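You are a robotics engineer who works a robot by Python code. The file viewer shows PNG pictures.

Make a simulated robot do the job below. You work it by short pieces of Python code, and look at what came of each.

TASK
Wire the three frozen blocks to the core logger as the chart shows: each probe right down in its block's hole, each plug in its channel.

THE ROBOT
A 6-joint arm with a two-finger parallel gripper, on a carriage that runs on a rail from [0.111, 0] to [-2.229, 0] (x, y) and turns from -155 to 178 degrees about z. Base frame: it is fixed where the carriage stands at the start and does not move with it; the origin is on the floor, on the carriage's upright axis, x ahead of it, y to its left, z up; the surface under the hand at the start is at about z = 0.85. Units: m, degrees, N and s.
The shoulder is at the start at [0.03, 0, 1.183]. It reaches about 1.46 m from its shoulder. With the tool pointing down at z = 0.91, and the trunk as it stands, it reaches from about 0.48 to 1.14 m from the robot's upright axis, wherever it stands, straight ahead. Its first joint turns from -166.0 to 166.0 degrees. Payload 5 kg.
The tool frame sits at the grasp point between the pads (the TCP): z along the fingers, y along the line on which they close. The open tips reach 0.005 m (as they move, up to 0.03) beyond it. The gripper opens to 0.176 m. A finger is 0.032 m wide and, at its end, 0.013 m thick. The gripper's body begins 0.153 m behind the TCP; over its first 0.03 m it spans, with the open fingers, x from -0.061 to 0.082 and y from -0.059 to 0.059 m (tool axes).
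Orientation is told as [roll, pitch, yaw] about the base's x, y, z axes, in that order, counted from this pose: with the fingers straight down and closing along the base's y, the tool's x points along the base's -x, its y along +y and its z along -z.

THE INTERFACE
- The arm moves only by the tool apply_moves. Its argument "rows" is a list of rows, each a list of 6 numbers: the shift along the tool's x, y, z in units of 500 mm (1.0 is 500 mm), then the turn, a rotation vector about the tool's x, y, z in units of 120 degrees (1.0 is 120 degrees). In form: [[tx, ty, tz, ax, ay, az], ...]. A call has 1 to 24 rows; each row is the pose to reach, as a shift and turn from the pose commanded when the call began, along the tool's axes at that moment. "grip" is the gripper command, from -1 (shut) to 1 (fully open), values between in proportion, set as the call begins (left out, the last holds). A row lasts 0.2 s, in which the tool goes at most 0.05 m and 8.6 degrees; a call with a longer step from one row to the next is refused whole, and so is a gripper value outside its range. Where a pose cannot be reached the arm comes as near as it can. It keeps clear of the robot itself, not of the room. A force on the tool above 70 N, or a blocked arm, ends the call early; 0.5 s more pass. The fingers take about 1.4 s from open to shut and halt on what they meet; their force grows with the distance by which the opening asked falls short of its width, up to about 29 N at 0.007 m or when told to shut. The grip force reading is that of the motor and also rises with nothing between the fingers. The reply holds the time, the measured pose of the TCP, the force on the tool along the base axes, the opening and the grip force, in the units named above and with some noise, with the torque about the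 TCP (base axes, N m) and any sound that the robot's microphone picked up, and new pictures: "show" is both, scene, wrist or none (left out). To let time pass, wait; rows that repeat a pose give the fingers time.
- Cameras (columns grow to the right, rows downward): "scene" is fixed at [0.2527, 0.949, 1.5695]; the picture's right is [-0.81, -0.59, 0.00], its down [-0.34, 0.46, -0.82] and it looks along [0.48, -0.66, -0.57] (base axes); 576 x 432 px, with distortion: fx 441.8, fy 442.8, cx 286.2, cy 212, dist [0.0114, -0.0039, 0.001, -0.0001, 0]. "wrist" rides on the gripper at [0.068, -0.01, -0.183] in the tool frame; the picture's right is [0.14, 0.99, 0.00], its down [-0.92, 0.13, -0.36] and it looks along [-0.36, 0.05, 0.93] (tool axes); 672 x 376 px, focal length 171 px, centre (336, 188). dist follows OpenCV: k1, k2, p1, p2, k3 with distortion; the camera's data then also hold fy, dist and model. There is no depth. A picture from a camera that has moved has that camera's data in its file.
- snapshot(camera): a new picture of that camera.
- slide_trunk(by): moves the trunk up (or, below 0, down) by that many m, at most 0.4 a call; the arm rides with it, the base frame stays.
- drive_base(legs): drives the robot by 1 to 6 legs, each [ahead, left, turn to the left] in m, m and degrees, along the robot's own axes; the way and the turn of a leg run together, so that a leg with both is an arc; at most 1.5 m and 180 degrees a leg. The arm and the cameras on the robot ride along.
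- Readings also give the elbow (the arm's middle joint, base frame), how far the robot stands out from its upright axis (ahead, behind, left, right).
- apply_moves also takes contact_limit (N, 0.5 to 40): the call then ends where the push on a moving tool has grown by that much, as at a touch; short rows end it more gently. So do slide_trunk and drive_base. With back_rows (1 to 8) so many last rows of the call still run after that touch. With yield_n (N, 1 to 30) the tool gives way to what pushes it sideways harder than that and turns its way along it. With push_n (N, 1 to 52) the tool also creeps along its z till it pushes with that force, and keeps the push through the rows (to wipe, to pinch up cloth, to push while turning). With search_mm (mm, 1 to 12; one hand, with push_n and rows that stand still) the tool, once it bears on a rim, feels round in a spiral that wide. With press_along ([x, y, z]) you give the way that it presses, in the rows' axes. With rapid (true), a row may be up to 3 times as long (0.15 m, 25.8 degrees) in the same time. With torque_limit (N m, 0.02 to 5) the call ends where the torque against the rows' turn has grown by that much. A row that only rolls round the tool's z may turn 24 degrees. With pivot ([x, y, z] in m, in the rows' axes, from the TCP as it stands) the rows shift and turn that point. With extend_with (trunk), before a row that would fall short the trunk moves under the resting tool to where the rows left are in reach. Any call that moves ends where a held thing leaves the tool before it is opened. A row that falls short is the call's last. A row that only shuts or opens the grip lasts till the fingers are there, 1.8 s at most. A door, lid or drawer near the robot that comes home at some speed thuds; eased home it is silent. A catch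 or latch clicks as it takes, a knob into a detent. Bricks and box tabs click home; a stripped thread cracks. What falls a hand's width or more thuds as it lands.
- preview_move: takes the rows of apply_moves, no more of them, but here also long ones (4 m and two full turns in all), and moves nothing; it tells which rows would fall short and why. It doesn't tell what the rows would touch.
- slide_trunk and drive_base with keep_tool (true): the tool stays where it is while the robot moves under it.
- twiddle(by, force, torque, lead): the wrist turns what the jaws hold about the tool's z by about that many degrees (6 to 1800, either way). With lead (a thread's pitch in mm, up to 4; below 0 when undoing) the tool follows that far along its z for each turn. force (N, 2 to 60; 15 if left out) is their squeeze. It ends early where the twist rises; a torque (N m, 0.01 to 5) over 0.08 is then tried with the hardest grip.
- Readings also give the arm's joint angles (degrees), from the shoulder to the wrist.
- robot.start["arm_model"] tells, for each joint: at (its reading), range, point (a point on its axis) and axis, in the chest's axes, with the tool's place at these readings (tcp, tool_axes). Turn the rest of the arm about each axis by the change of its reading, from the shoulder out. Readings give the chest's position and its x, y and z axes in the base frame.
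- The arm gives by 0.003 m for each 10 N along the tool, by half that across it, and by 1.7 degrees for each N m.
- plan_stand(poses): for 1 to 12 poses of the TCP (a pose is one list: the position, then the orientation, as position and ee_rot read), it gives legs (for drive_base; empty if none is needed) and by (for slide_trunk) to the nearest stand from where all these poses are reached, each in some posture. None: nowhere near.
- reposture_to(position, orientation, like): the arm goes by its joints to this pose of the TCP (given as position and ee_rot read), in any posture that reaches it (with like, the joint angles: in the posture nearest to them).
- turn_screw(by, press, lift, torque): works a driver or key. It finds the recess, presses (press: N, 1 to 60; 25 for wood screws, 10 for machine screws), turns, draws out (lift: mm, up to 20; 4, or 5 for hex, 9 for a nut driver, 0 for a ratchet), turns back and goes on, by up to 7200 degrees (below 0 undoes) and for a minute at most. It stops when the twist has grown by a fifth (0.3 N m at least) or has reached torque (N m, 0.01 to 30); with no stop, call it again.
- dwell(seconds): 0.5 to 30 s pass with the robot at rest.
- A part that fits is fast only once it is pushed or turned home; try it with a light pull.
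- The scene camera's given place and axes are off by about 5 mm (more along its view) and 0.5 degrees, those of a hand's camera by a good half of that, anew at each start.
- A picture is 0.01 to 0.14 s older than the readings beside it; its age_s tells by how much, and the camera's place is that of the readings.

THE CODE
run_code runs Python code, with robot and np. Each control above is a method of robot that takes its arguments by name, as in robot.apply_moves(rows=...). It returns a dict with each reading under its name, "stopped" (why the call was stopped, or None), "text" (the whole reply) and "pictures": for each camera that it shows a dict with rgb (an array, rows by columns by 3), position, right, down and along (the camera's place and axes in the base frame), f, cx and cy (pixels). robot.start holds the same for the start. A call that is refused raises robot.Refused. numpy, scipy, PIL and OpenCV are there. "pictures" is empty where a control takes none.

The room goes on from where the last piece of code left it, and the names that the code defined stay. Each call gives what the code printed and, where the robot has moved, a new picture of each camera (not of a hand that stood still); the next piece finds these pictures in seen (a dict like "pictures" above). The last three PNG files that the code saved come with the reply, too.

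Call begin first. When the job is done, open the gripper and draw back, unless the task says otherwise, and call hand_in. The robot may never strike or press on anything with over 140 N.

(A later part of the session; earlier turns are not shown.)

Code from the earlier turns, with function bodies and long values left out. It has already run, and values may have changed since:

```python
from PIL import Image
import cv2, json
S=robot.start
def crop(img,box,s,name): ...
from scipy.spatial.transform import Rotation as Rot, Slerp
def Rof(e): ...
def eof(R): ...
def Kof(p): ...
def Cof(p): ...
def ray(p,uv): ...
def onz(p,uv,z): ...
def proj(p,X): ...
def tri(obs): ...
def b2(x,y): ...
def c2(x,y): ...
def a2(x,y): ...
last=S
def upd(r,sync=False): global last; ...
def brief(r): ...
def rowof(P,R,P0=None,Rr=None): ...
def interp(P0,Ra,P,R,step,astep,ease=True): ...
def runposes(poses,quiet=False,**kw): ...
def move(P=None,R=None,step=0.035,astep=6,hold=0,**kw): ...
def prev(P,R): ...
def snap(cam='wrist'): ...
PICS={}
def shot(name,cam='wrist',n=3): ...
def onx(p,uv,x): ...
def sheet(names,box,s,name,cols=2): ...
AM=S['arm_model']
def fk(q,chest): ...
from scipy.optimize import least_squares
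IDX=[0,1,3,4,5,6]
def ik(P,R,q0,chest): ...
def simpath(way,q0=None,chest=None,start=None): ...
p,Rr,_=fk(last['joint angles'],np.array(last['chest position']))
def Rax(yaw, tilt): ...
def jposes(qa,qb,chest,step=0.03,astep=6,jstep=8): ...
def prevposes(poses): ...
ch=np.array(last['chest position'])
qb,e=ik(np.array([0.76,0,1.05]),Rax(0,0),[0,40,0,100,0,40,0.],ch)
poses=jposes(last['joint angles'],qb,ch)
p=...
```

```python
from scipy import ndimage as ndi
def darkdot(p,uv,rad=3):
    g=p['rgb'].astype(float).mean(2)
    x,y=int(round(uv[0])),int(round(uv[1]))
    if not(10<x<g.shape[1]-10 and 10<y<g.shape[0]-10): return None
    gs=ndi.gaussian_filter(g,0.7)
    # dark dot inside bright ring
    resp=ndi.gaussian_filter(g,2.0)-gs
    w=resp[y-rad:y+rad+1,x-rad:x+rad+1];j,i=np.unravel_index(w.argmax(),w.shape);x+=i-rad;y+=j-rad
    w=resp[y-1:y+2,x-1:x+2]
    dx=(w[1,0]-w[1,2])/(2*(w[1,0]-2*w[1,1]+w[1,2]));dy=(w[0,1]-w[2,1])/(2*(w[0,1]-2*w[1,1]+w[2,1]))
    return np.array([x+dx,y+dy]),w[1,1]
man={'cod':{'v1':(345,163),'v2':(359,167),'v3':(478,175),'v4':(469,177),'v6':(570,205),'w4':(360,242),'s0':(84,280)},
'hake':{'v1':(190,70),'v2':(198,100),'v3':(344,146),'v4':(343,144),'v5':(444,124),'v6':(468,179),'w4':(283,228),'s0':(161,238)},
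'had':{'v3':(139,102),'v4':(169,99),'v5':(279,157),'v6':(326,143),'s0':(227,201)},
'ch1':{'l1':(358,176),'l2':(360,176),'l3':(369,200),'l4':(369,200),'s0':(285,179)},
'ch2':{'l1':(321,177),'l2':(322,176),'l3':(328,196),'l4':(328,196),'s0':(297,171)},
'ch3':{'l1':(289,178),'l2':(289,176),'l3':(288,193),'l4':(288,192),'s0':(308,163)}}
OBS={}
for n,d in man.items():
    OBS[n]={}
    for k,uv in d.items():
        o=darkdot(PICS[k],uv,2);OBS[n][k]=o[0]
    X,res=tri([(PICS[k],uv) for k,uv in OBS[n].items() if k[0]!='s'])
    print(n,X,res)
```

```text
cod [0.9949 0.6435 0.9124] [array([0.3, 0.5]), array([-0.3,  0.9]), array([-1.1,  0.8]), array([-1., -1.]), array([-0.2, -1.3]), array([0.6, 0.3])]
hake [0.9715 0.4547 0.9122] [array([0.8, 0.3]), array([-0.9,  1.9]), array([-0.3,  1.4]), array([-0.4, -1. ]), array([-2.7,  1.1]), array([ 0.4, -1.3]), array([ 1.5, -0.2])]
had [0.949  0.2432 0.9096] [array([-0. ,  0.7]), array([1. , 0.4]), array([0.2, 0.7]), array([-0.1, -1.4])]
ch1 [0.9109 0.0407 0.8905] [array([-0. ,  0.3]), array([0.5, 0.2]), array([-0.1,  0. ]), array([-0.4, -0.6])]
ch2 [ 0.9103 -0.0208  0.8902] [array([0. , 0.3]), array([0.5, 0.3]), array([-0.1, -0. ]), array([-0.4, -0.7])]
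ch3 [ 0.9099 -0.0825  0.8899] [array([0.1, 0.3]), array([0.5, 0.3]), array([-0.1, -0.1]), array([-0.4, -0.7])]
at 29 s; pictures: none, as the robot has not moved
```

```python
r=runposes(poses);print(r['joint angles'])
move([0.74,0,1.15],[0,0,0])
r=upd(robot.slide_trunk(by=-0.13),True);print(r['text'])
```

```text
t 32.5 pos [0.7607, 0.0005, 1.0491] rot [-0.4, 0.0, 0.2] F [0.0, 0.1, -0.7] T [0.03, 0.0, -0.01] gap 0.1758 gf 0.0 stop None
   ["joints allow a turn about the tool's z of: [170.0, -170.0]"]
[-0.2, 32.4, 0.0, 106.4, -0.6, 41.1, 0.5]
t 33.6 pos [0.7415, -0.0002, 1.1501] rot [-0.3, -0.2, 0.1] F [0.7, -0.3, -0.9] T [0.02, 0.09, 0.02] gap 0.1756 gf 0.1 stop None
   ["joints allow a turn about the tool's z of: [170.0, -170.0]"]
t: 35.7
position: [0.7419, -0.0004, 1.0187]
ee_rot: [-0.3, 0.0, 0.1]
contact_force: [0.2, -0.4, -0.1]
wrist_torque: [0.04, 0.04, 0.01]
finger_gap: 0.1761
grasp_force: 0.1
joint angles: [-0.1, 25.8, 0.0, 104.4, -0.3, 49.9, 0.3]
elbow: [0.3552, 0.0027, 1.622]
trunk travel left (down, up): [-0.02, 0.33]
robot x, y, heading: [0.0007, 0.0007, 0.3]
stands out: [0.803, 2.459, 0.343, 0.247]
chest position: [0.0016, -0.0002, 1.0565]
chest axes: [[1.0, 0.0, -0.0001], [0.0, 1.0, 0.0], [0.0001, 0.0, 1.0]]
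at 36 s; pictures: scene, wrist
```

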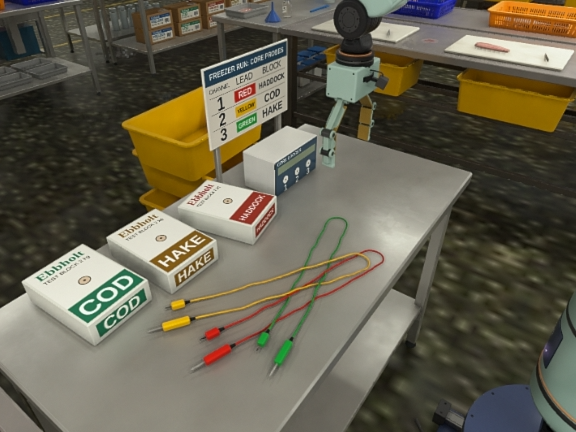

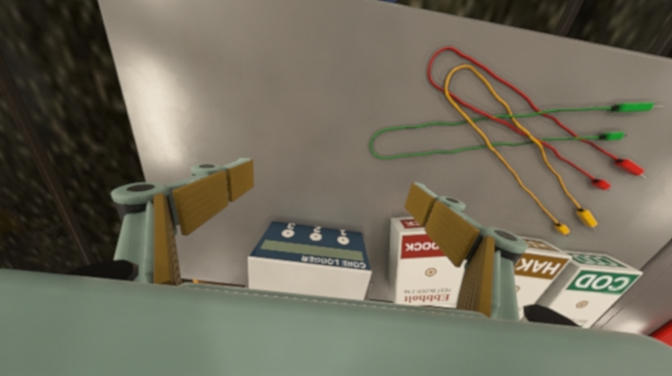

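```python
views={'m1':([0.85,-0.02,0.92],Rax(0,12)),'m2':([0.80,-0.05,0.95],Rax(40,15)),'m3':([0.80,0.02,0.95],Rax(-40,15)),'m3b':([0.80,0.2,1.02],Rax(0,0)),'m4':([0.93,0.36,0.98],Rax(-80,5)),'m5':([0.94,0.50,0.98],Rax(-80,10)),'m6':([0.94,0.50,0.98],Rax(0,0)),'m7':([0.94,0.52,0.98],Rax(85,10)),'m8':([0.94,0.33,0.98],Rax(85,10))}
simpath(list(views.values()))
```

```text
[ 0.85 -0.02  0.92] [  0. -12.   0.] q [  2.  34. 104.   1.  30.  -2.] min|q5| 30.0 max|q4|,|q6| [1. 2.] maxstep 4.0 err 0.0
[ 0.8  -0.05  0.95] [ -0. -15.  40.] q [  9.  30. 108.  21.  33. -65.] min|q5| 29.0 max|q4|,|q6| [21. 65.] maxstep 9.0 err 0.0
[0.8  0.02 0.95] [  0. -15. -40.] q [ -6.  30. 109. -21.  32.  63.] min|q5| 24.0 max|q4|,|q6| [21. 65.] maxstep 11.0 err 0.0
[0.8  0.2  1.02] [0. 0. 0.] q [-15.  32.  93.  -0.  55.  15.] min|q5| 32.0 max|q4|,|q6| [21. 63.] maxstep 8.0 err 0.0
[0.93 0.36 0.98] [  0.  -5. -80.] q [-24.  49.  63.  -5.  69. 105.] min|q5| 55.0 max|q4|,|q6| [  5. 105.] maxstep 7.0 err 0.0
[0.94 0.5  0.98] [  0. -10. -80.] q [-32.  60.  39.  -9.  84. 113.] min|q5| 69.0 max|q4|,|q6| [  9. 113.] maxstep 6.0 err 0.0
[0.94 0.5  0.98] [0. 0. 0.] q [-29.  57.  46.  -0.  77.  29.] min|q5| 76.0 max|q4|,|q6| [  9. 113.] maxstep 6.0 err 0.0
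[0.94 0.52 0.98] [  0. -10.  85.] q [-27.  54.  53.   9.  68. -61.] min|q5| 68.0 max|q4|,|q6| [ 9. 61.] maxstep 6.0 err 0.0
[0.94 0.33 0.98] [  0. -10.  85.] q [-17.  46.  70.  11.  61. -73.] min|q5| 61.0 max|q4|,|q6| [11. 73.] maxstep 4.0 err 0.0
at 36 s; pictures: none, as the robot has not moved
```

```python
for k,(P,R) in views.items():
    r=move(P,R,hold=3,quiet=True);print(k,r['position'],r['ee_rot'],r['stopped'],r['contact_force']);shot(k)
sheet([k for k in views if k!='m3b'],(0,0,672,300),1,'a.png')
```

```text
m1 [0.8478, -0.0193, 0.9208] [0.4, -11.9, -0.2] None [-0.2, 0.1, 0.3]
m2 [0.7999, -0.0497, 0.9519] [0.4, -15.2, 39.7] None [1.0, 0.0, 0.3]
m3 [0.8013, 0.0204, 0.9506] [0.0, -14.8, -40.4] None [-0.6, -0.5, -1.1]
m3b [0.7984, 0.2016, 1.0227] [0.1, 0.0, -0.1] None [-0.4, -0.6, 0.4]
m4 [0.9311, 0.3603, 0.9827] [-0.2, -4.7, -80.1] None [0.2, 0.3, 0.6]
m5 [0.9409, 0.4999, 0.9836] [-0.2, -9.8, -80.3] None [-0.3, 0.0, -0.2]
m6 [0.9408, 0.5003, 0.9837] [0.3, 0.1, -0.1] None [0.1, 0.5, 0.0]
m7 [0.9426, 0.5196, 0.9829] [0.1, -10.0, 84.7] None [0.4, 0.7, -0.1]
m8 [0.9427, 0.3295, 0.9837] [0.2, -10.4, 84.8] None [-1.0, -0.4, -0.5]
at 61 s; pictures: scene, wrist, a.png
```

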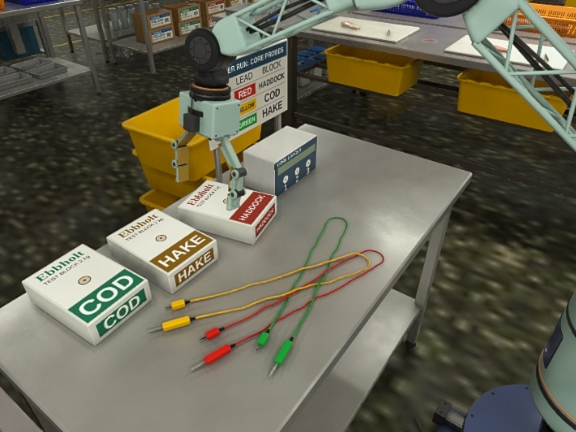

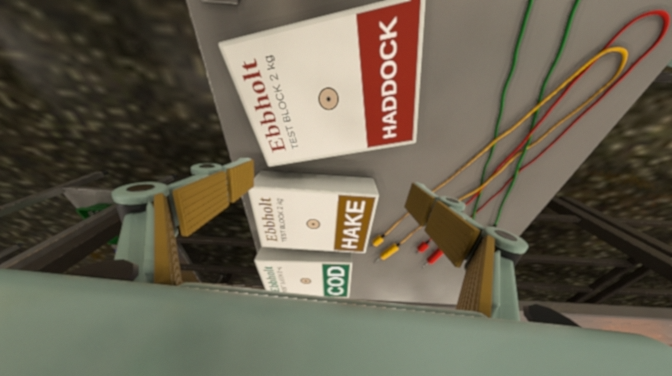

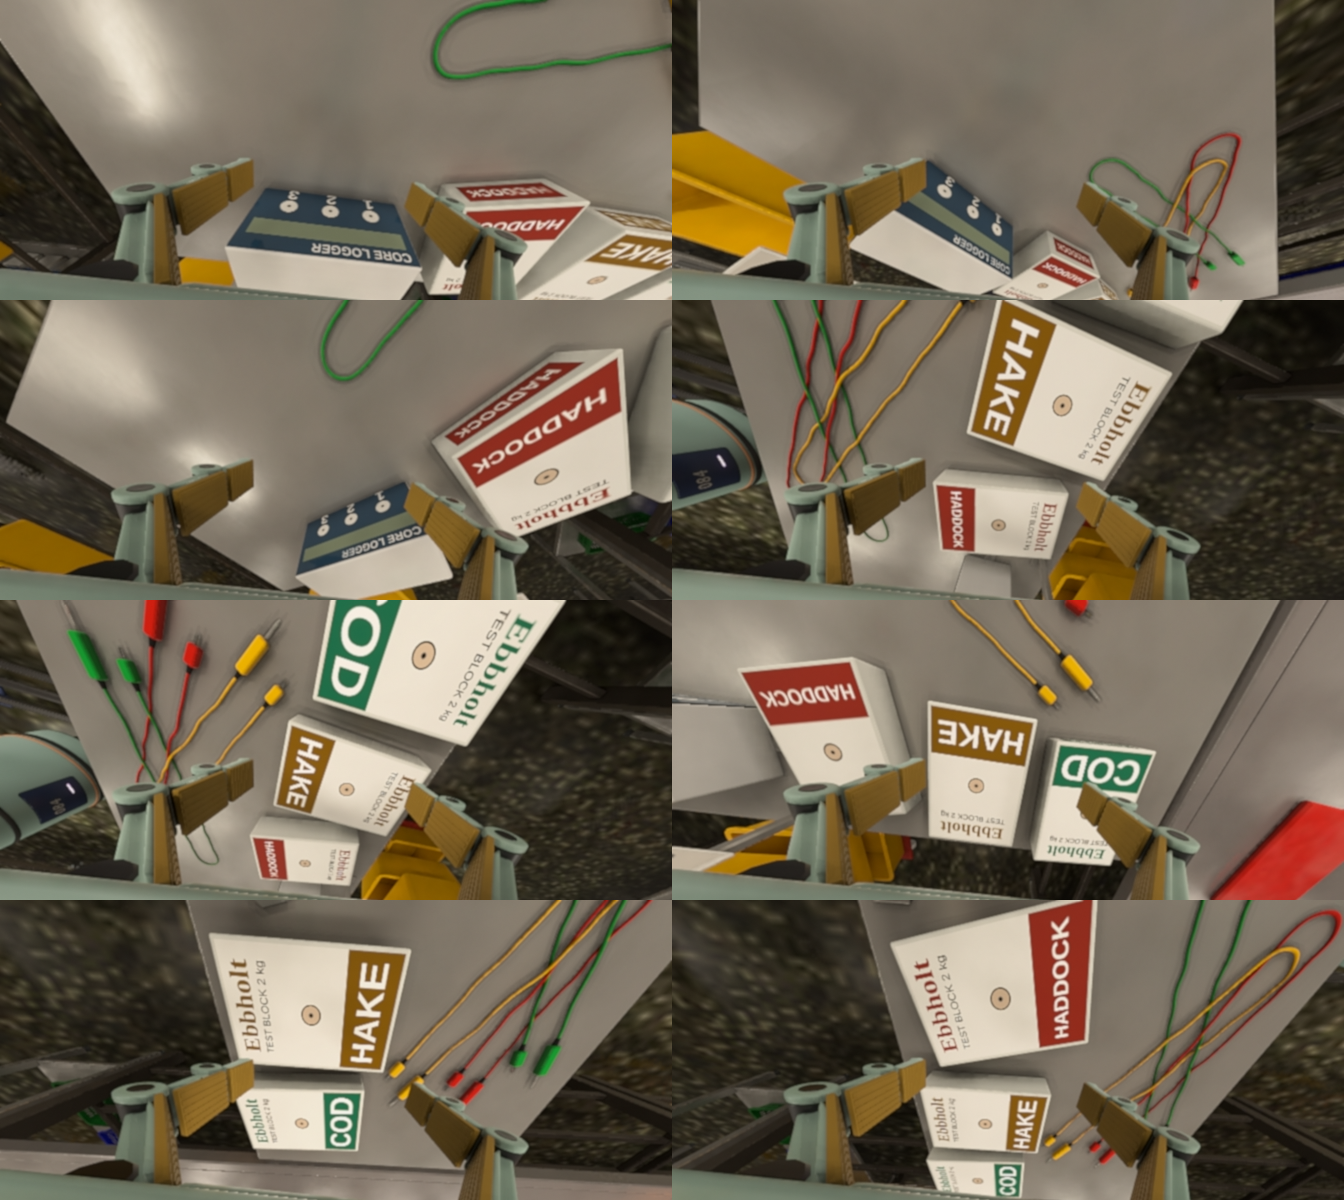

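```python
more={'cod':{'m5':(423,55),'m7':(301,223),'m8':(305,281)},'hake':{'m4':(389,105),'m5':(346,189),'m6':(304,185),'m7':(311,115),'m8':(313,224)},
'had':{'m3':(546,176),'m4':(326,225),'m5':(305,263),'m6':(161,152),'m8':(328,99),'m2':(372,285)},
'ch1':{'m1':(370,216),'m2':(324,229),'m3':(381,208)},'ch2':{'m1':(330,211),'m2':(300,212),'m3':(352,218)},'ch3':{'m1':(289,205),'m2':(273,193),'m3':(323,228)}}
for n,d in more.items():
    for k,uv in d.items():
        o=darkdot(PICS[k],uv,2);OBS[n][k]=o[0]
PT={n:tri([(PICS[k],uv) for k,uv in OBS[n].items() if k[0]!='s'])[0] for n in OBS}
names=list(OBS)
def corr(p,c):
    q=dict(p);C=Cof(p);q['position']=np.array(p['position'])+C@c[:3];C2=C@Rot.from_rotvec(c[3:6]).as_matrix()
    q['right'],q['down'],q['along']=C2.T;q['f']=p['f']*(1+c[6]);q['fy']=p.get('fy',p['f'])*(1+c[6])
    q['cx']=p['cx']-0.5;q['cy']=p['cy']-0.5
    return q
def resid(x,show=False):
    c=x[:7];out=[]
    for i,n in enumerate(names):
        X=x[7+3*i:10+3*i]
        for k,uv in OBS[n].items():
            if k[0]=='s':continue
            e=proj(corr(PICS[k],c),X)[0]-uv;out+=list(e)
            if show and np.abs(e).max()>0.6: print(n,k,e)
    return np.r_[out,c[:3]/0.003*.3,c[3:6]/0.006*.3,c[6]/0.005*.3]
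s=least_squares(resid,np.r_[np.zeros(7),np.concatenate([PT[n] for n in names])],loss='soft_l1',f_scale=0.4,x_scale=0.001)
CW=s.x[:7];print(CW,np.sqrt(np.mean(resid(s.x,True)**2)))
for i,n in enumerate(names): PT[n]=s.x[7+3*i:10+3*i];print(n,PT[n])
cov=np.linalg.inv(s.jac.T@s.jac)*0.3**2;print(np.sqrt(np.diag(cov)))
```

```text
hake v2 [-1.0276  0.1247]
hake m4 [ 0.9591 -0.0518]
had m4 [0.6567 0.1072]
had m2 [-3.8008  0.7097]
[ 0.0028  0.0005  0.0032  0.0013  0.0037 -0.007   0.0054] 0.4689537503061992
cod [0.9964 0.6485 0.9101]
hake [0.9746 0.459  0.9101]
had [0.9522 0.2486 0.9101]
ch1 [0.9095 0.0446 0.892 ]
ch2 [ 0.9096 -0.0153  0.8917]
ch3 [ 0.9093 -0.0753  0.8919]
[0.0004 0.0006 0.0008 0.0018 0.0011 0.0007 0.0038 0.0003 0.0003 0.0005 0.0002 0.0002 0.0004 0.0002 0.0002 0.0004 0.0006 0.0003 0.0005 0.0005 0.0003
 0.0005 0.0005 0.0003 0.0005]
at 61 s; pictures: none, as the robot has not moved
```

```python
def W(p): return corr(PICS[p] if isinstance(p,str) else p,CW)
def gcmd(w): return float(np.clip(w/0.088-1,-1,1))
move([0.80,0.45,1.0],Rax(60,5),quiet=True)
move([0.79,0.58,0.90],Rax(55,-5),hold=3);shot('e1')
move([0.68,0.58,0.90],Rax(65,-10),hold=3);shot('e2')
move([0.60,0.54,0.90],Rax(85,-10),hold=3);shot('e3')
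sheet(['e1','e2','e3'],(216,60,456,240),3,'a.png')
move([0.68,0.70,0.94],Rax(45,0),hold=2)
for w in (0.05,0.034,0.016):
    r=move(hold=3,grip=gcmd(w));shot('g%d'%(w*1000))
r=move(hold=3,grip=-1);shot('g0')
sheet(['g50','g34','g16','g0'],(256,110,416,270),4,'b.png')
```

```text
ERR pos 0.012654643416548737
t 64.1 pos [0.7943, 0.5802, 0.9119] rot [-2.3, 4.5, 53.5] F [2.3, -8.6, 15.4] T [-0.62, -1.34, -0.6] gap 0.1761 gf 0.4 stop None
   ['mean force: [1.68, -8.45, 15.4]', "joints allow a turn about the tool's z of: [180.0, -150.0]"]
t 65.6 pos [0.6764, 0.5795, 0.8965] rot [2.6, 9.9, 66.5] F [-0.3, 0.2, -0.4] T [0.0, -0.02, -0.01] gap 0.1761 gf 0.1 stop None
   ['mean force: [-1.01, 0.02, -0.03]', "joints allow a turn about the tool's z of: [190.0, -150.0]"]
t 67.1 pos [0.5972, 0.5374, 0.8965] rot [2.4, 9.1, 86.6] F [0.1, 0.4, -0.3] T [0.0, -0.01, -0.01] gap 0.1761 gf 0.0 stop None
   ['mean force: [-0.75, -0.39, -0.09]', "joints allow a turn about the tool's z of: [210.0, -130.0]"]
t 69.4 pos [0.6764, 0.6988, 0.937] rot [2.5, 0.9, 45.9] F [0.3, 1.3, -0.3] T [-0.03, 0.03, 0.02] gap 0.1761 gf 0.0 stop None
   ['mean force: [0.37, 0.68, 0.24]', "joints allow a turn about the tool's z of: [170.0, -170.0]"]
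t 71.3 pos [0.6764, 0.6988, 0.9371] rot [2.5, 0.9, 45.9] F [0.3, -0.3, 0.5] T [-0.01, 0.0, 0.0] gap 0.0503 gf 0.0 stop None
   ['mean force: [-0.09, -0.09, -0.18]', "joints allow a turn about the tool's z of: [170.0, -170.0]"]
t 72.7 pos [0.6764, 0.6988, 0.9371] rot [2.5, 0.9, 45.9] F [0.1, -0.2, 0.2] T [-0.01, -0.02, 0.0] gap 0.0342 gf 0.2 stop None
   ['mean force: [-0.01, 0.19, 0.07]', "joints allow a turn about the tool's z of: [170.0, -170.0]"]
t 74.1 pos [0.6764, 0.6988, 0.9371] rot [2.5, 0.9, 45.9] F [0.2, 0.3, 1.3] T [0.01, 0.02, 0.02] gap 0.0164 gf 0.1 stop None
   ['mean force: [0.15, 0.17, 0.12]', "joints allow a turn about the tool's z of: [170.0, -170.0]"]
t 75.3 pos [0.6764, 0.6988, 0.9371] rot [2.5, 0.9, 45.9] F [-0.2, -0.8, 0.5] T [0.02, 0.04, 0.0] gap 0.0 gf 20.7 stop None
   ['mean force: [-0.1, 0.02, 0.04]', "joints allow a turn about the tool's z of: [170.0, -170.0]"]
at 75 s; pictures: scene, wrist, a.png, b.png
```

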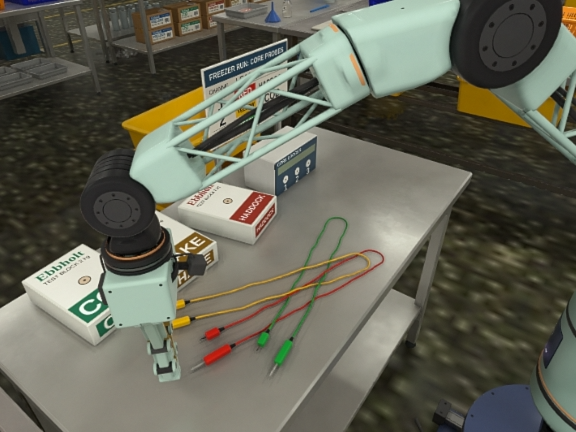

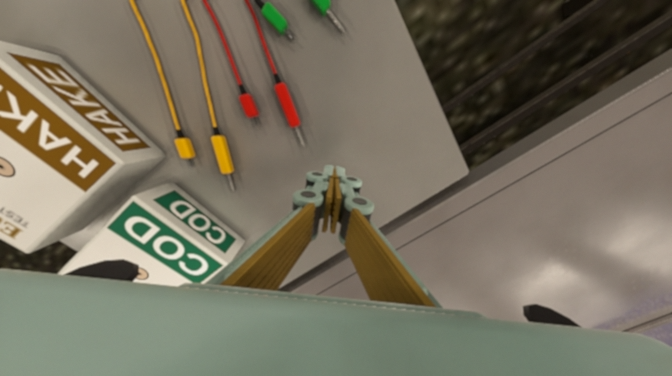

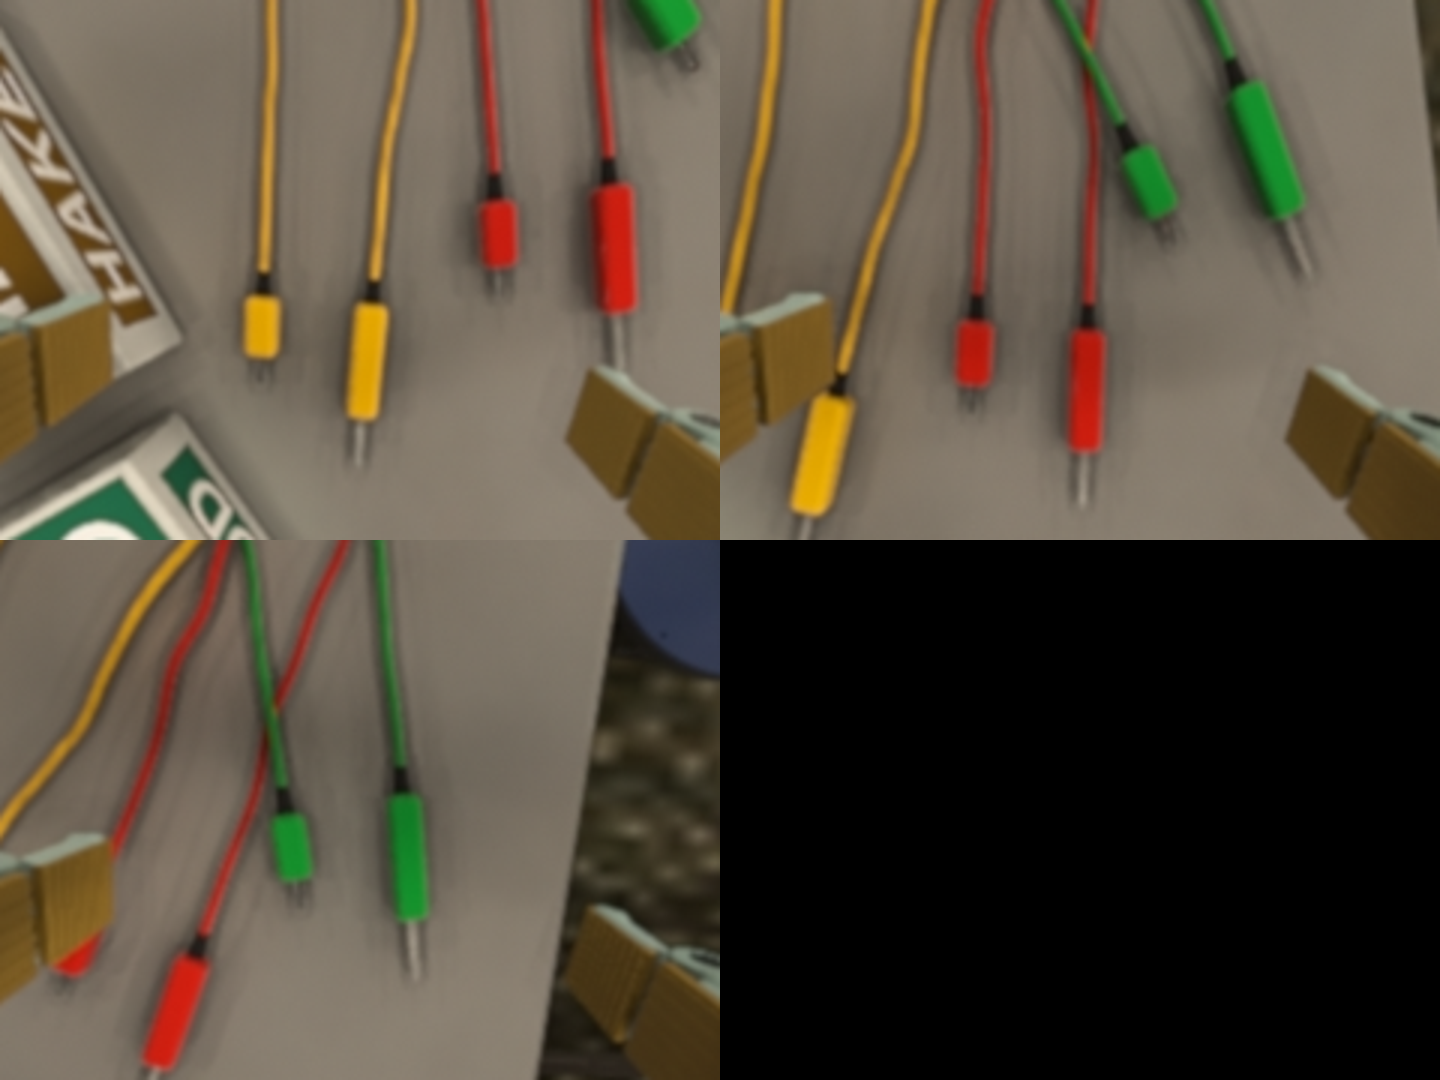

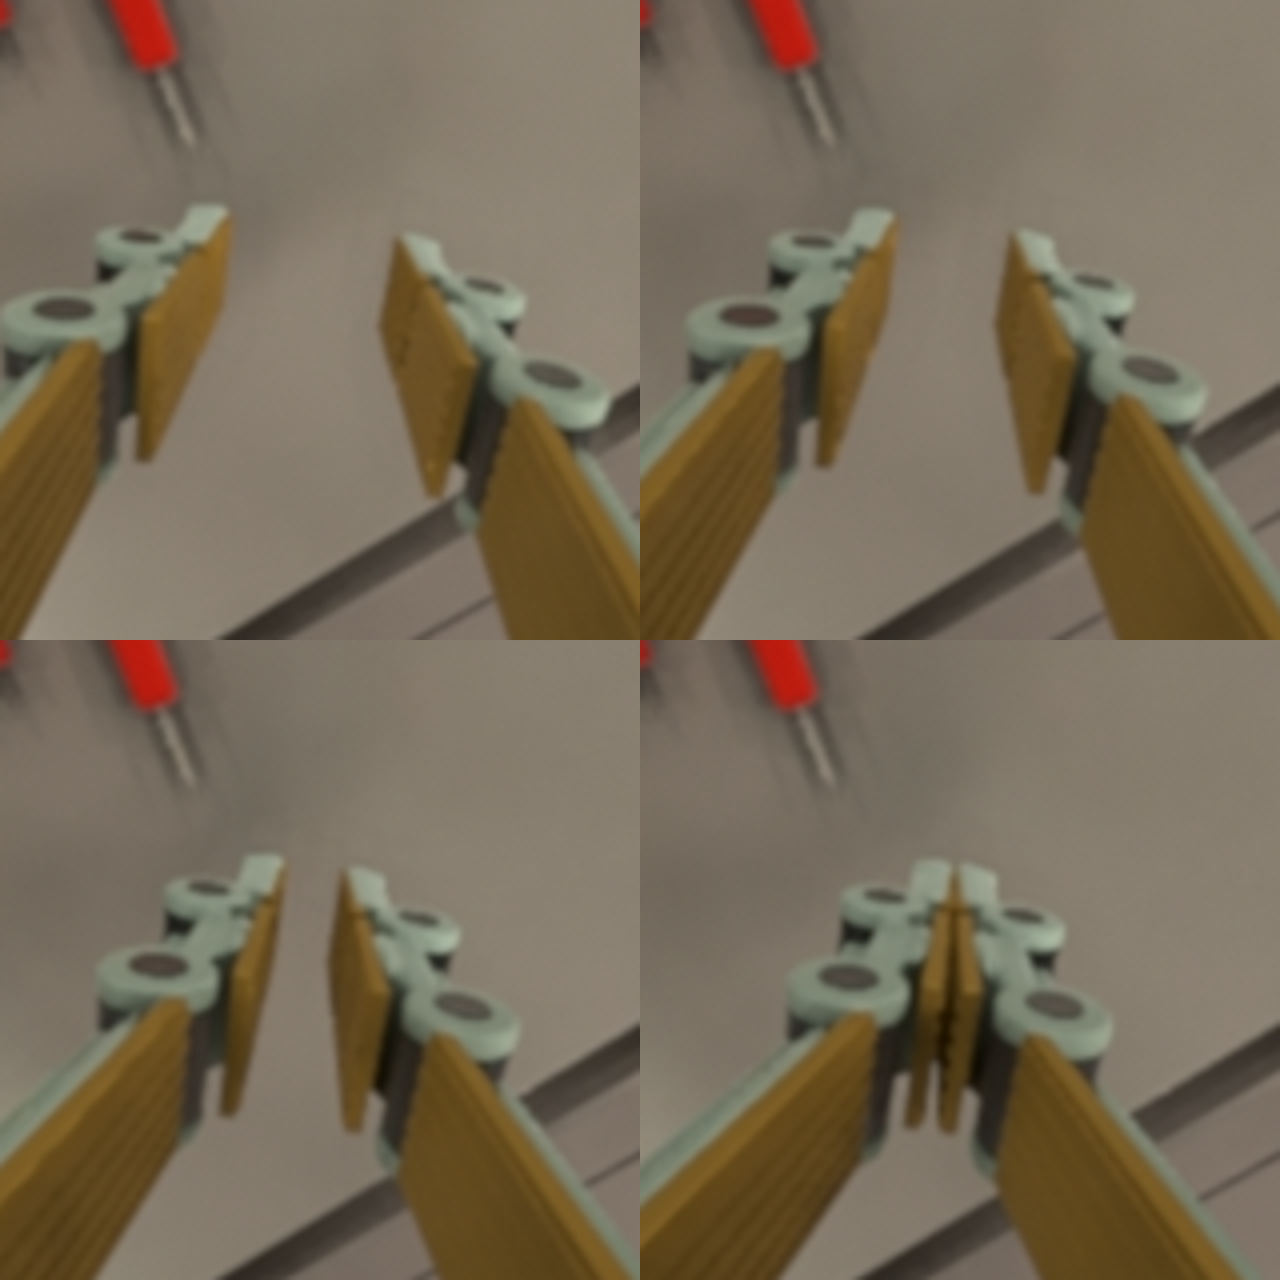

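```python
def sync():
    r=upd(robot.dwell(seconds=0.5),True);return r
def goto(P,R,tol=0.0006,atol=0.3,n=3,**kw):
    """move, then trim on the measured pose (free air only)"""
    P=np.array(P,float);R=Rof(R) if np.shape(R)==(3,) else R
    r=move(P,R,hold=2,quiet=True,**kw)
    for i in range(n):
        if r['stopped'] or 'out of reach' in r['text']: break
        e=np.linalg.norm(np.array(r['position'])-P);a=np.degrees(Rot.from_matrix(Rof(r['ee_rot']).T@R).magnitude())
        if e<tol and a<atol: break
        if np.linalg.norm(r['contact_force'])>4: print('force!');break
        upd(r,True);r=move(P,R,hold=2,quiet=True)
    brief(r);return r
sync()
goto([0.68,0.70,0.895],Rax(45,0),grip=gcmd(0.034))
r=move([0.68,0.70,0.86],step=0.002,contact_limit=3)
r=robot.dwell(seconds=0.6);print(r['position'],r['contact_force'])
upd(r,True)
move([0.68,0.70,0.93])
```

```text
t 78.9 pos [0.6799, 0.7002, 0.8951] rot [0.0, 0.0, 44.9] F [0.5, 0.2, 1.0] T [-0.03, -0.01, 0.03] gap 0.034 gf 0.1 stop None
   ['mean force: [0.05, 0.14, -0.25]', "joints allow a turn about the tool's z of: [170.0, -170.0]"]
t 81.3 pos [0.6786, 0.6997, 0.88] rot [0.0, 0.0, 44.9] F [-1.0, 0.1, 0.5] T [-0.02, 0.01, 0.01] gap 0.034 gf 0.2 stop stopped in row 10: the force on the tool changed by as much as was asked; the commanded pose now lies on the row's line, as far along as the tool got
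   ["joints allow a turn about the tool's z of: [170.0, -170.0]", "stopped in row 10: the force on the tool changed by as much as was asked; the commanded pose now lies on the row's line, as far along as the tool got"]
[0.6786, 0.6997, 0.88] [0.0, -0.6, -0.2]
t 82.8 pos [0.6815, 0.701, 0.9304] rot [0.0, -0.1, 44.9] F [0.3, -0.4, 0.3] T [-0.02, 0.04, -0.04] gap 0.034 gf 0.1 stop None
   ["joints allow a turn about the tool's z of: [170.0, -170.0]"]
at 83 s; pictures: scene, wrist
```

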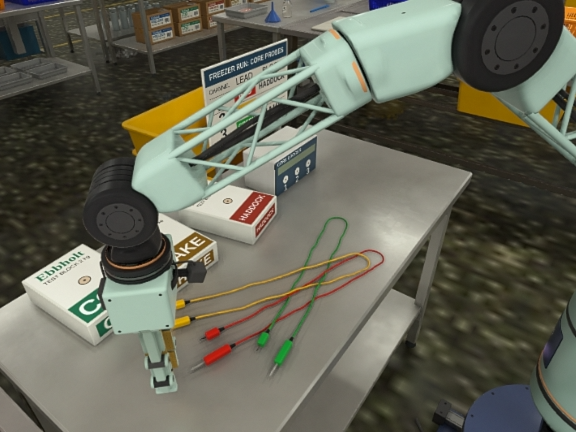

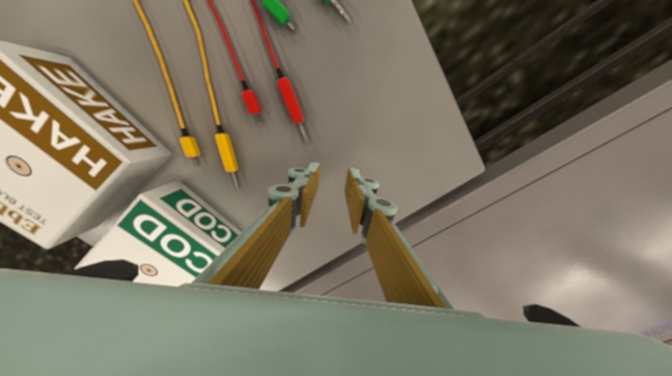

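```python
from PIL import ImageDraw
def ortho(p,O,u,v,su,sv,res=0.00025):
    """picture of the plane through O: columns along u, rows along v; su,sv = (min,max)"""
    a=np.arange(su[0],su[1],res);b=np.arange(sv[0],sv[1],res)
    A,B=np.meshgrid(a,b);X=np.array(O)+A[...,None]*np.array(u)+B[...,None]*np.array(v)
    c=(X-np.array(p['position']))@Cof(p);x=c[...,0]/c[...,2];y=c[...,1]/c[...,2]
    d=p.get('dist',np.zeros(5));r2=x*x+y*y;k=1+d[0]*r2+d[1]*r2*r2
    xd=x*k+2*d[2]*x*y+d[3]*(r2+2*x*x);yd=y*k+d[2]*(r2+2*y*y)+2*d[3]*x*y
    return cv2.remap(p['rgb'],(p['f']*xd+p['cx']).astype('f4'),(p.get('fy',p['f'])*yd+p['cy']).astype('f4'),cv2.INTER_CUBIC),X
def cmask(img,col):
    i=img.astype(float);r,g,b=i[...,0],i[...,1],i[...,2]
    if col=='r': return r-np.maximum(g,b)
    if col=='g': return g-np.maximum(r,b)
    return np.minimum(r*0.8,g)-b
def findbody(p,col,xy,z=0.859,half=0.05):
    img,X=ortho(p,[xy[0],xy[1],z],[1,0,0],[0,1,0],(-half,half),(-half,half),0.0005)
    m=cmask(img,col);n=m.shape[0]//2
    pk=np.percentile(m[n-16:n+16,n-16:n+16],90);bg=np.median(m)
    b=(m>(pk+bg)/2).astype('u1');b=cv2.morphologyEx(b,cv2.MORPH_OPEN,cv2.getStructuringElement(cv2.MORPH_ELLIPSE,(19,19)))
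    lab,k=ndi.label(b);cs=ndi.center_of_mass(b,lab,range(1,k+1));j=int(np.argmin([np.hypot(c[0]-n,c[1]-n) for c in cs]))+1
    pts=X[lab==j][:,:2];c=pts.mean(0);w,V=np.linalg.eigh(np.cov(pts.T));d=V[:,1]
    if d[1]<0:d=-d
    a=(pts-c)@d;bb=(pts-c)@np.array([-d[1],d[0]])
    return c,np.degrees(np.arctan2(d[1],d[0])),np.ptp(a),np.ptp(bb)
ENDS={'yplug':('y',(0.831,0.55)),'yprobe':('y',(0.797,0.588)),'rplug':('r',(0.716,0.563)),'rprobe':('r',(0.675,0.594)),'gplug':('g',(0.625,0.515)),'gprobe':('g',(0.574,0.516))}
for n,ks in [('yplug',['e1','m6','w3']),('yprobe',['e1','m6','w3']),('rplug',['e1','e2','w3']),('rprobe',['e1','e2','w3']),('gplug',['e2','e3','w3']),('gprobe',['e2','e3','w3'])]:
    for k in ks:
        c,a,L,Wd=findbody(W(k),*ENDS[n]);print(n,k,c,round(a,1),round(L,4),round(Wd,4))
p=W(shot('t1'))
for n in ('hake','cod'):
    uv=proj(p,PT[n])[0];o=darkdot(p,uv,3);print(n,uv,o[0],onz(p,o[0],0.91)-PT[n])
def grid(img,su,sv,res,stepm=0.01,col=(0,255,255)):
    im=Image.fromarray(img);d=ImageDraw.Draw(im)
    for a in np.arange(np.ceil(su[0]/stepm)*stepm,su[1],stepm):
        for b in np.arange(np.ceil(sv[0]/stepm)*stepm,sv[1],stepm):
            x=(a-su[0])/res;y=(b-sv[0])/res;r=3 if abs(a)+abs(b)<1e-6 else 1;d.ellipse([x-r,y-r,x+r,y+r],fill=col)
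    return np.array(im)
ims=[]
for n,k in [('rplug','e1'),('rprobe','e2'),('gplug','w3'),('gprobe','w3')]:
    c,a,L,Wd=findbody(W(k),*ENDS[n]);d=np.array([np.cos(np.radians(a)),np.sin(np.radians(a)),0])
    ims.append(grid(ortho(W(k),[*c,0.859],d,[d[1],-d[0],0],(-.05,.07),(-.02,.02),0.000125)[0],(-.05,.07),(-.02,.02),0.000125))
Image.fromarray(np.vstack(ims)).save('a.png')
```

```text
yplug e1 [0.8265 0.5534] 57.2 0.028 0.0151
yplug m6 [0.8267 0.552 ] 58.3 0.0277 0.0144
yplug w3 [0.827  0.5511] 47.1 0.0292 0.0203
yprobe e1 [0.7905 0.5915] 57.4 0.0561 0.0147
yprobe m6 [0.7909 0.5899] 57.6 0.0551 0.0153
yprobe w3 [0.7921 0.5892] 55.2 0.0566 0.0188
rplug e1 [0.711  0.5668] 69.6 0.028 0.0145
rplug e2 [0.7138 0.5654] 68.4 0.0281 0.0147
rplug w3 [0.7137 0.5648] 67.2 0.0278 0.0168
rprobe e1 [0.6678 0.5974] 73.3 0.0557 0.0153
rprobe e2 [0.6712 0.5964] 72.7 0.0557 0.0146
rprobe w3 [0.6714 0.5949] 72.2 0.055 0.0156
gplug e2 [0.6213 0.5165] 102.4 0.0285 0.0151
gplug e3 [0.6209 0.5166] 101.5 0.0285 0.0149
gplug w3 [0.6223 0.5162] 102.7 0.0288 0.0148
gprobe e2 [0.5697 0.5178] 99.9 0.0556 0.0156
gprobe e3 [0.5695 0.5179] 99.8 0.0556 0.015
gprobe w3 [0.5712 0.5171] 99.9 0.0556 0.0146
hake [ 14.2721 165.1735] [ 17.8863 165.1845] [-0.0033  0.0025 -0.0001]
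cod [149.0197 270.0341] [148.363  269.7824] [ 0.0005 -0.0009 -0.0001]
at 83 s; pictures: a.png
```

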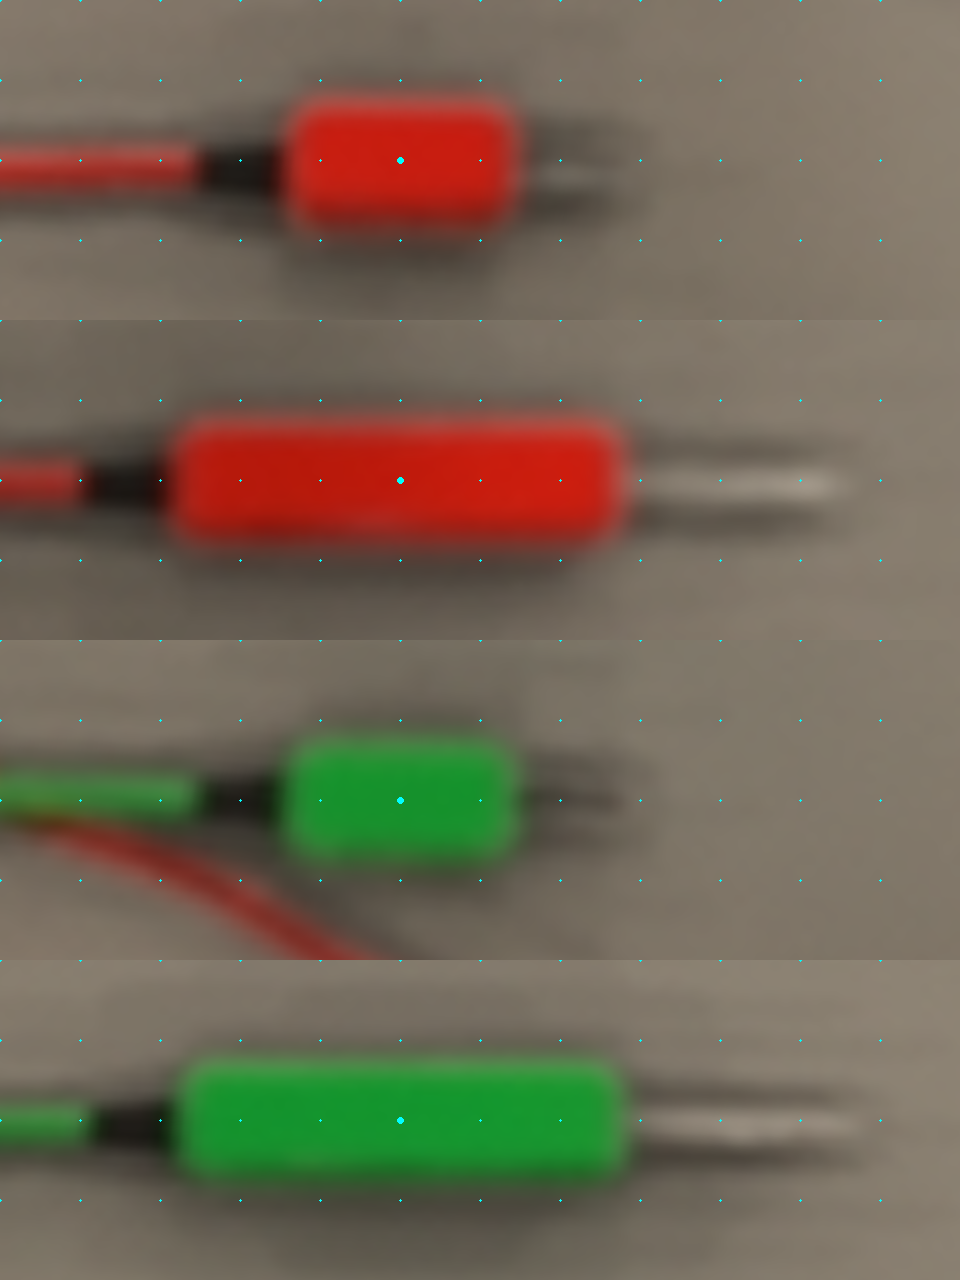

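```python
# scene camera calibration from known points
s0=PICS['s0']
obs=[(PT[n],OBS[n]['s0']) for n in names]
def cen(p,col,uv,rad=22):
    m=cmask(p['rgb'],col);x,y=int(uv[0]),int(uv[1]);w=m[y-rad:y+rad+1,x-rad:x+rad+1]
    pk=np.percentile(w[rad-3:rad+4,rad-3:rad+4],80);b=(w>pk*.5).astype('u1');b=cv2.morphologyEx(b,cv2.MORPH_OPEN,np.ones((5,5),'u1'))
    lab,k=ndi.label(b);c=ndi.center_of_mass(lab==lab[rad,rad]);return np.array([x-rad+c[1],y-rad+c[0]])
EP={'yplug':([0.8266,0.5527],57.5),'yprobe':([0.7907,0.5905],57.5),'rplug':([0.7138,0.5654],68.6),'rprobe':([0.6712,0.5962],72.7),'gplug':([0.6211,0.5165],102),'gprobe':([0.5696,0.5178],99.9)}
for n,(c,a) in EP.items():
    X=np.array([*c,0.857]);obs.append((X,cen(s0,n[0],proj(s0,X)[0])))
def rs(c): 
    q=corr(s0,np.r_[c,0]);return np.r_[np.concatenate([proj(q,X)[0]-uv for X,uv in obs]),c[:3]/0.008*.3,c[3:]/0.01*.3]
s=least_squares(rs,np.zeros(6),x_scale=0.001);CS=np.r_[s.x,0];print(CS,np.round(s.fun,1))
def SC(p): return corr(PICS[p] if isinstance(p,str) else p,CS)
su=(0.45,1.15);sv=(-0.25,0.8)
def topview(p,z,name=None,res=0.001):
    img=ortho(p,[0,0,z],[0,-1,0],[-1,0,0],(-sv[1],-sv[0]),(-su[1],-su[0]),res)[0]
    im=Image.fromarray(img);d=ImageDraw.Draw(im)
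    for x in np.arange(0.5,1.11,0.1):
        for y in np.arange(-0.2,0.81,0.1):
            a=(sv[1]-y)/res;b=(su[1]-x)/res;d.ellipse([a-1.5,b-1.5,a+1.5,b+1.5],fill=(0,255,255))
            if abs(x-.5)<1e-6: d.text((a,b+5),'%.1f'%y,fill=(0,255,255))
            if abs(y+.2)<1e-6: d.text((a+5,b),'%.1f'%x,fill=(0,255,255))
    if name: im.save(name)
    return im
topview(SC('s0'),0.91,'a.png');topview(SC('s0'),0.853,'b.png')
```

```text
[ 0.007   0.012  -0.0009  0.0041 -0.0038  0.0054  0.    ] [ 0.3 -0.3  0.4  0.2  0.9 -1.6  3.4  5.5 -2.1 -2.7 -2.  -1.7 -0.2  0.5 -0.3  0.4 -0.7 -0.2 -0.6 -0.2  0.3  0.1  0.6 -0.   0.3  0.4 -0.   0.1 -0.1
  0.2]
at 83 s; pictures: a.png, b.png
```

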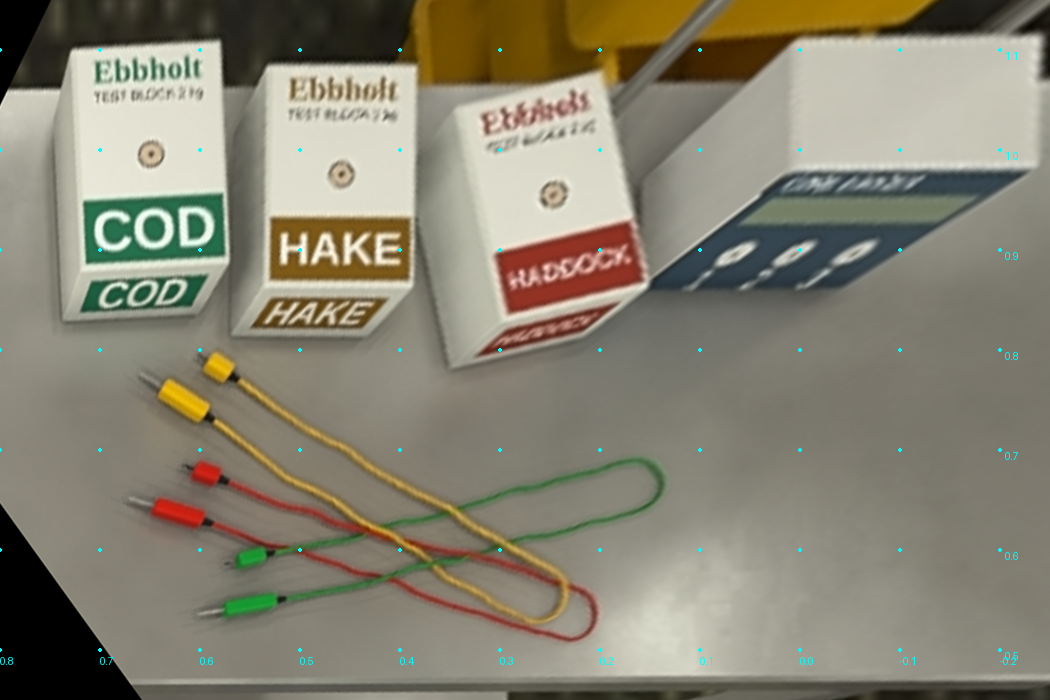

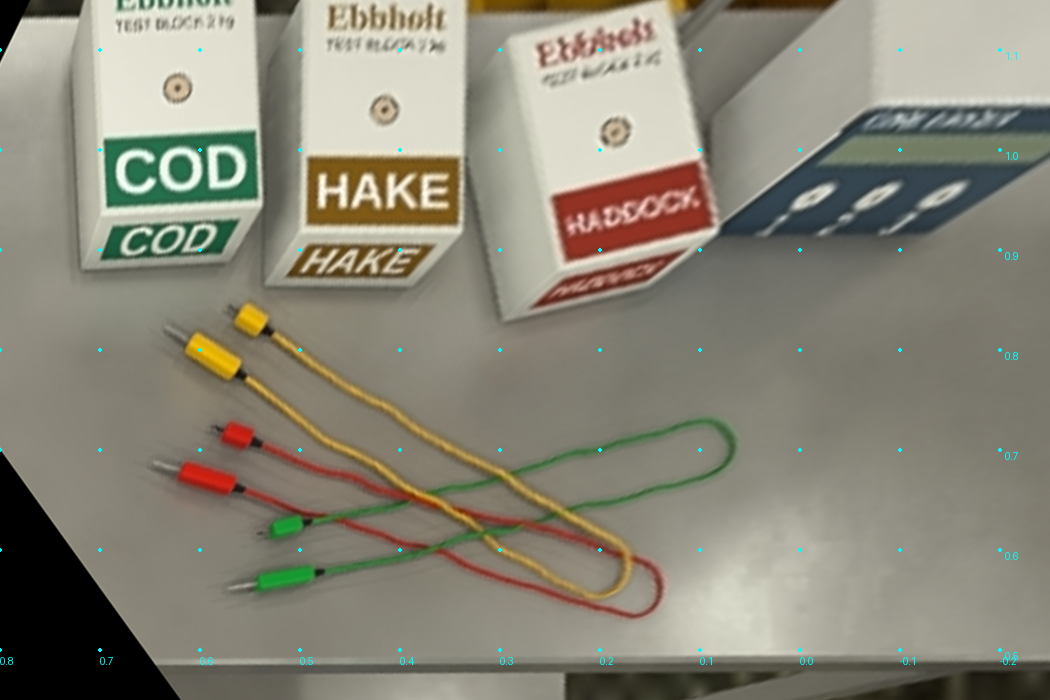

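```python
TIP=0.030
def dvec(a): return np.array([np.cos(np.radians(a)),np.sin(np.radians(a)),0])
def grasp_pose(c,a,tilt,back,side=0,clear=0.001,flip=False):
    """c: body centre xy, a: heading of its tip; fingers lean toward the tip by tilt; back: tip-centre behind c"""
    d=dvec(a);left=np.array([-d[1],d[0],0])
    R=Rax(a-180,-tilt) if flip else Rax(a,tilt)
    tc=np.array([c[0],c[1],0.850+clear+0.016*np.sin(np.radians(abs(tilt)))])-d*back+left*side
    return tc-R[:,2]*TIP,R
c,a=EP['yplug']
P,R=grasp_pose(c,a,8,0.011,0.0015)
goto(P+[0,0,0.075],R,grip=gcmd(0.026))
p=W(shot('h1'))
print(findbody(p,'y',c))
su_=(-.08,.08)
d=dvec(a);rt=np.array([d[1],-d[0],0])
i1=grid(ortho(p,[*c,0.91],rt,-d,su_,su_,0.00025)[0],su_,su_,0.00025)
i2=grid(ortho(p,[*c,0.859],rt,-d,su_,su_,0.00025)[0],su_,su_,0.00025)
Image.fromarray(np.hstack([i1,i2])).save('a.png')
```

```text
t 87.2 pos [0.818, 0.5411, 0.957] rot [0.1, -7.7, 57.3] F [0.6, 0.5, 0.0] T [-0.02, 0.0, -0.03] gap 0.0258 gf 0.1 stop None
   ['mean force: [0.18, -0.19, 0.1]', "joints allow a turn about the tool's z of: [190.0, -140.0]"]
(array([0.8269, 0.5519]), np.float64(57.72509268334125), np.float64(0.028457387086389292), np.float64(0.014195337727262886))
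at 87 s; pictures: scene, wrist, a.png
```

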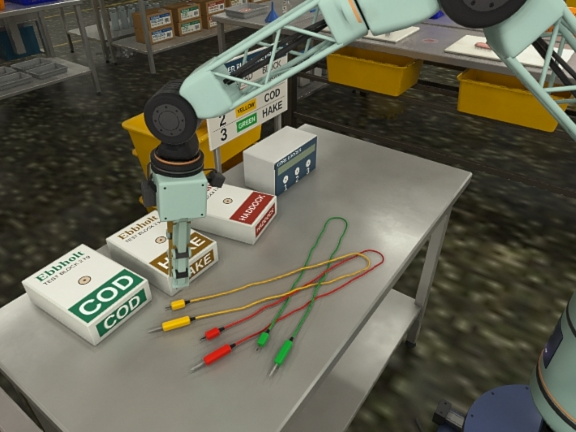

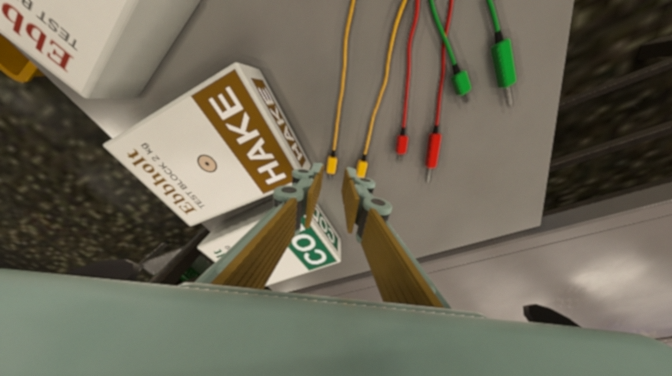

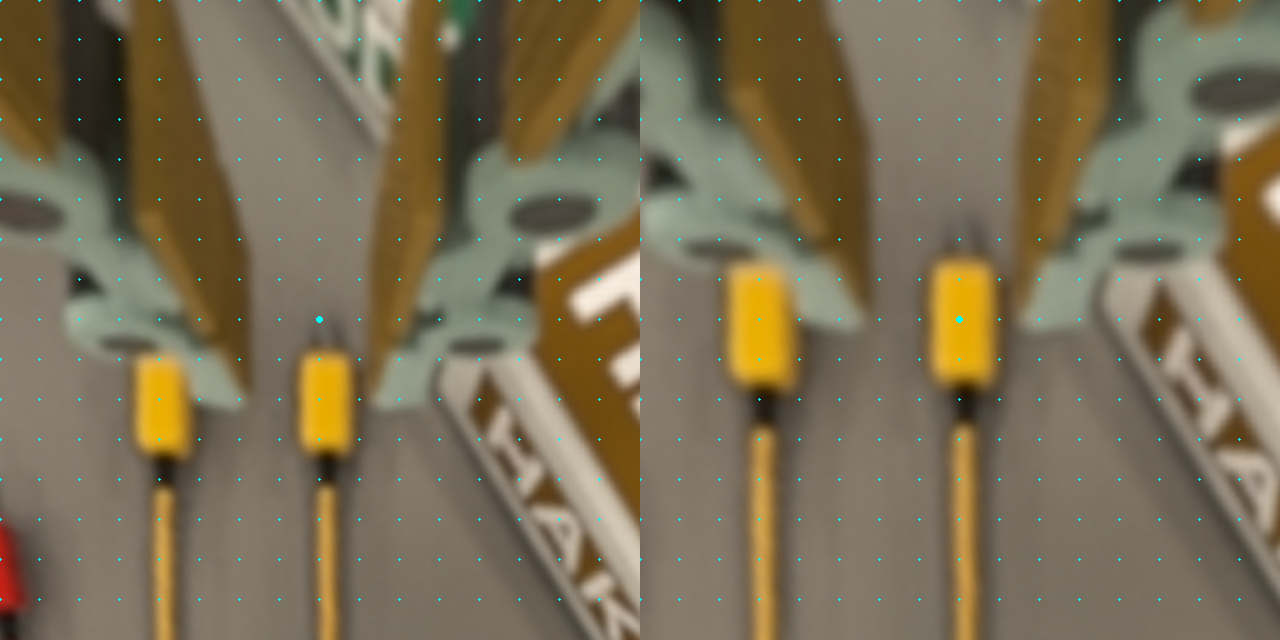

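```python
c=np.array([0.8268,0.5521]);a=57.6
P,R=grasp_pose(c,a,10,0.020,0.0015,clear=0.0015)
goto(P+[0,0,0.045],R)
r=move(P+[0,0,0.018],step=0.004,contact_limit=3)
if not r['stopped']:
    goto(P+[0,0,0.016],R,n=2)
    shot('h2');sheet(['h2'],(276,130,396,230),8,'a.png',1)
```

```text
t 90.0 pos [0.8113, 0.5322, 0.9274] rot [-0.2, -9.8, 57.4] F [0.9, 0.7, -0.1] T [0.0, 0.01, -0.01] gap 0.0258 gf 0.2 stop None
   ['mean force: [-0.06, 0.54, -0.21]', "joints allow a turn about the tool's z of: [200.0, -140.0]"]
t 91.9 pos [0.8121, 0.5317, 0.9017] rot [0.2, -10.1, 57.7] F [-0.5, 0.2, -0.5] T [-0.01, 0.0, -0.05] gap 0.0258 gf 0.0 stop None
   ["joints allow a turn about the tool's z of: [200.0, -140.0]"]
t 93.6 pos [0.8119, 0.5312, 0.8996] rot [0.1, -10.1, 57.7] F [-0.1, 0.0, 1.2] T [-0.01, 0.01, 0.0] gap 0.0258 gf 0.1 stop None
   ['mean force: [-0.11, 0.23, 0.28]', "joints allow a turn about the tool's z of: [200.0, -140.0]"]
at 94 s; pictures: scene, wrist, a.png
```

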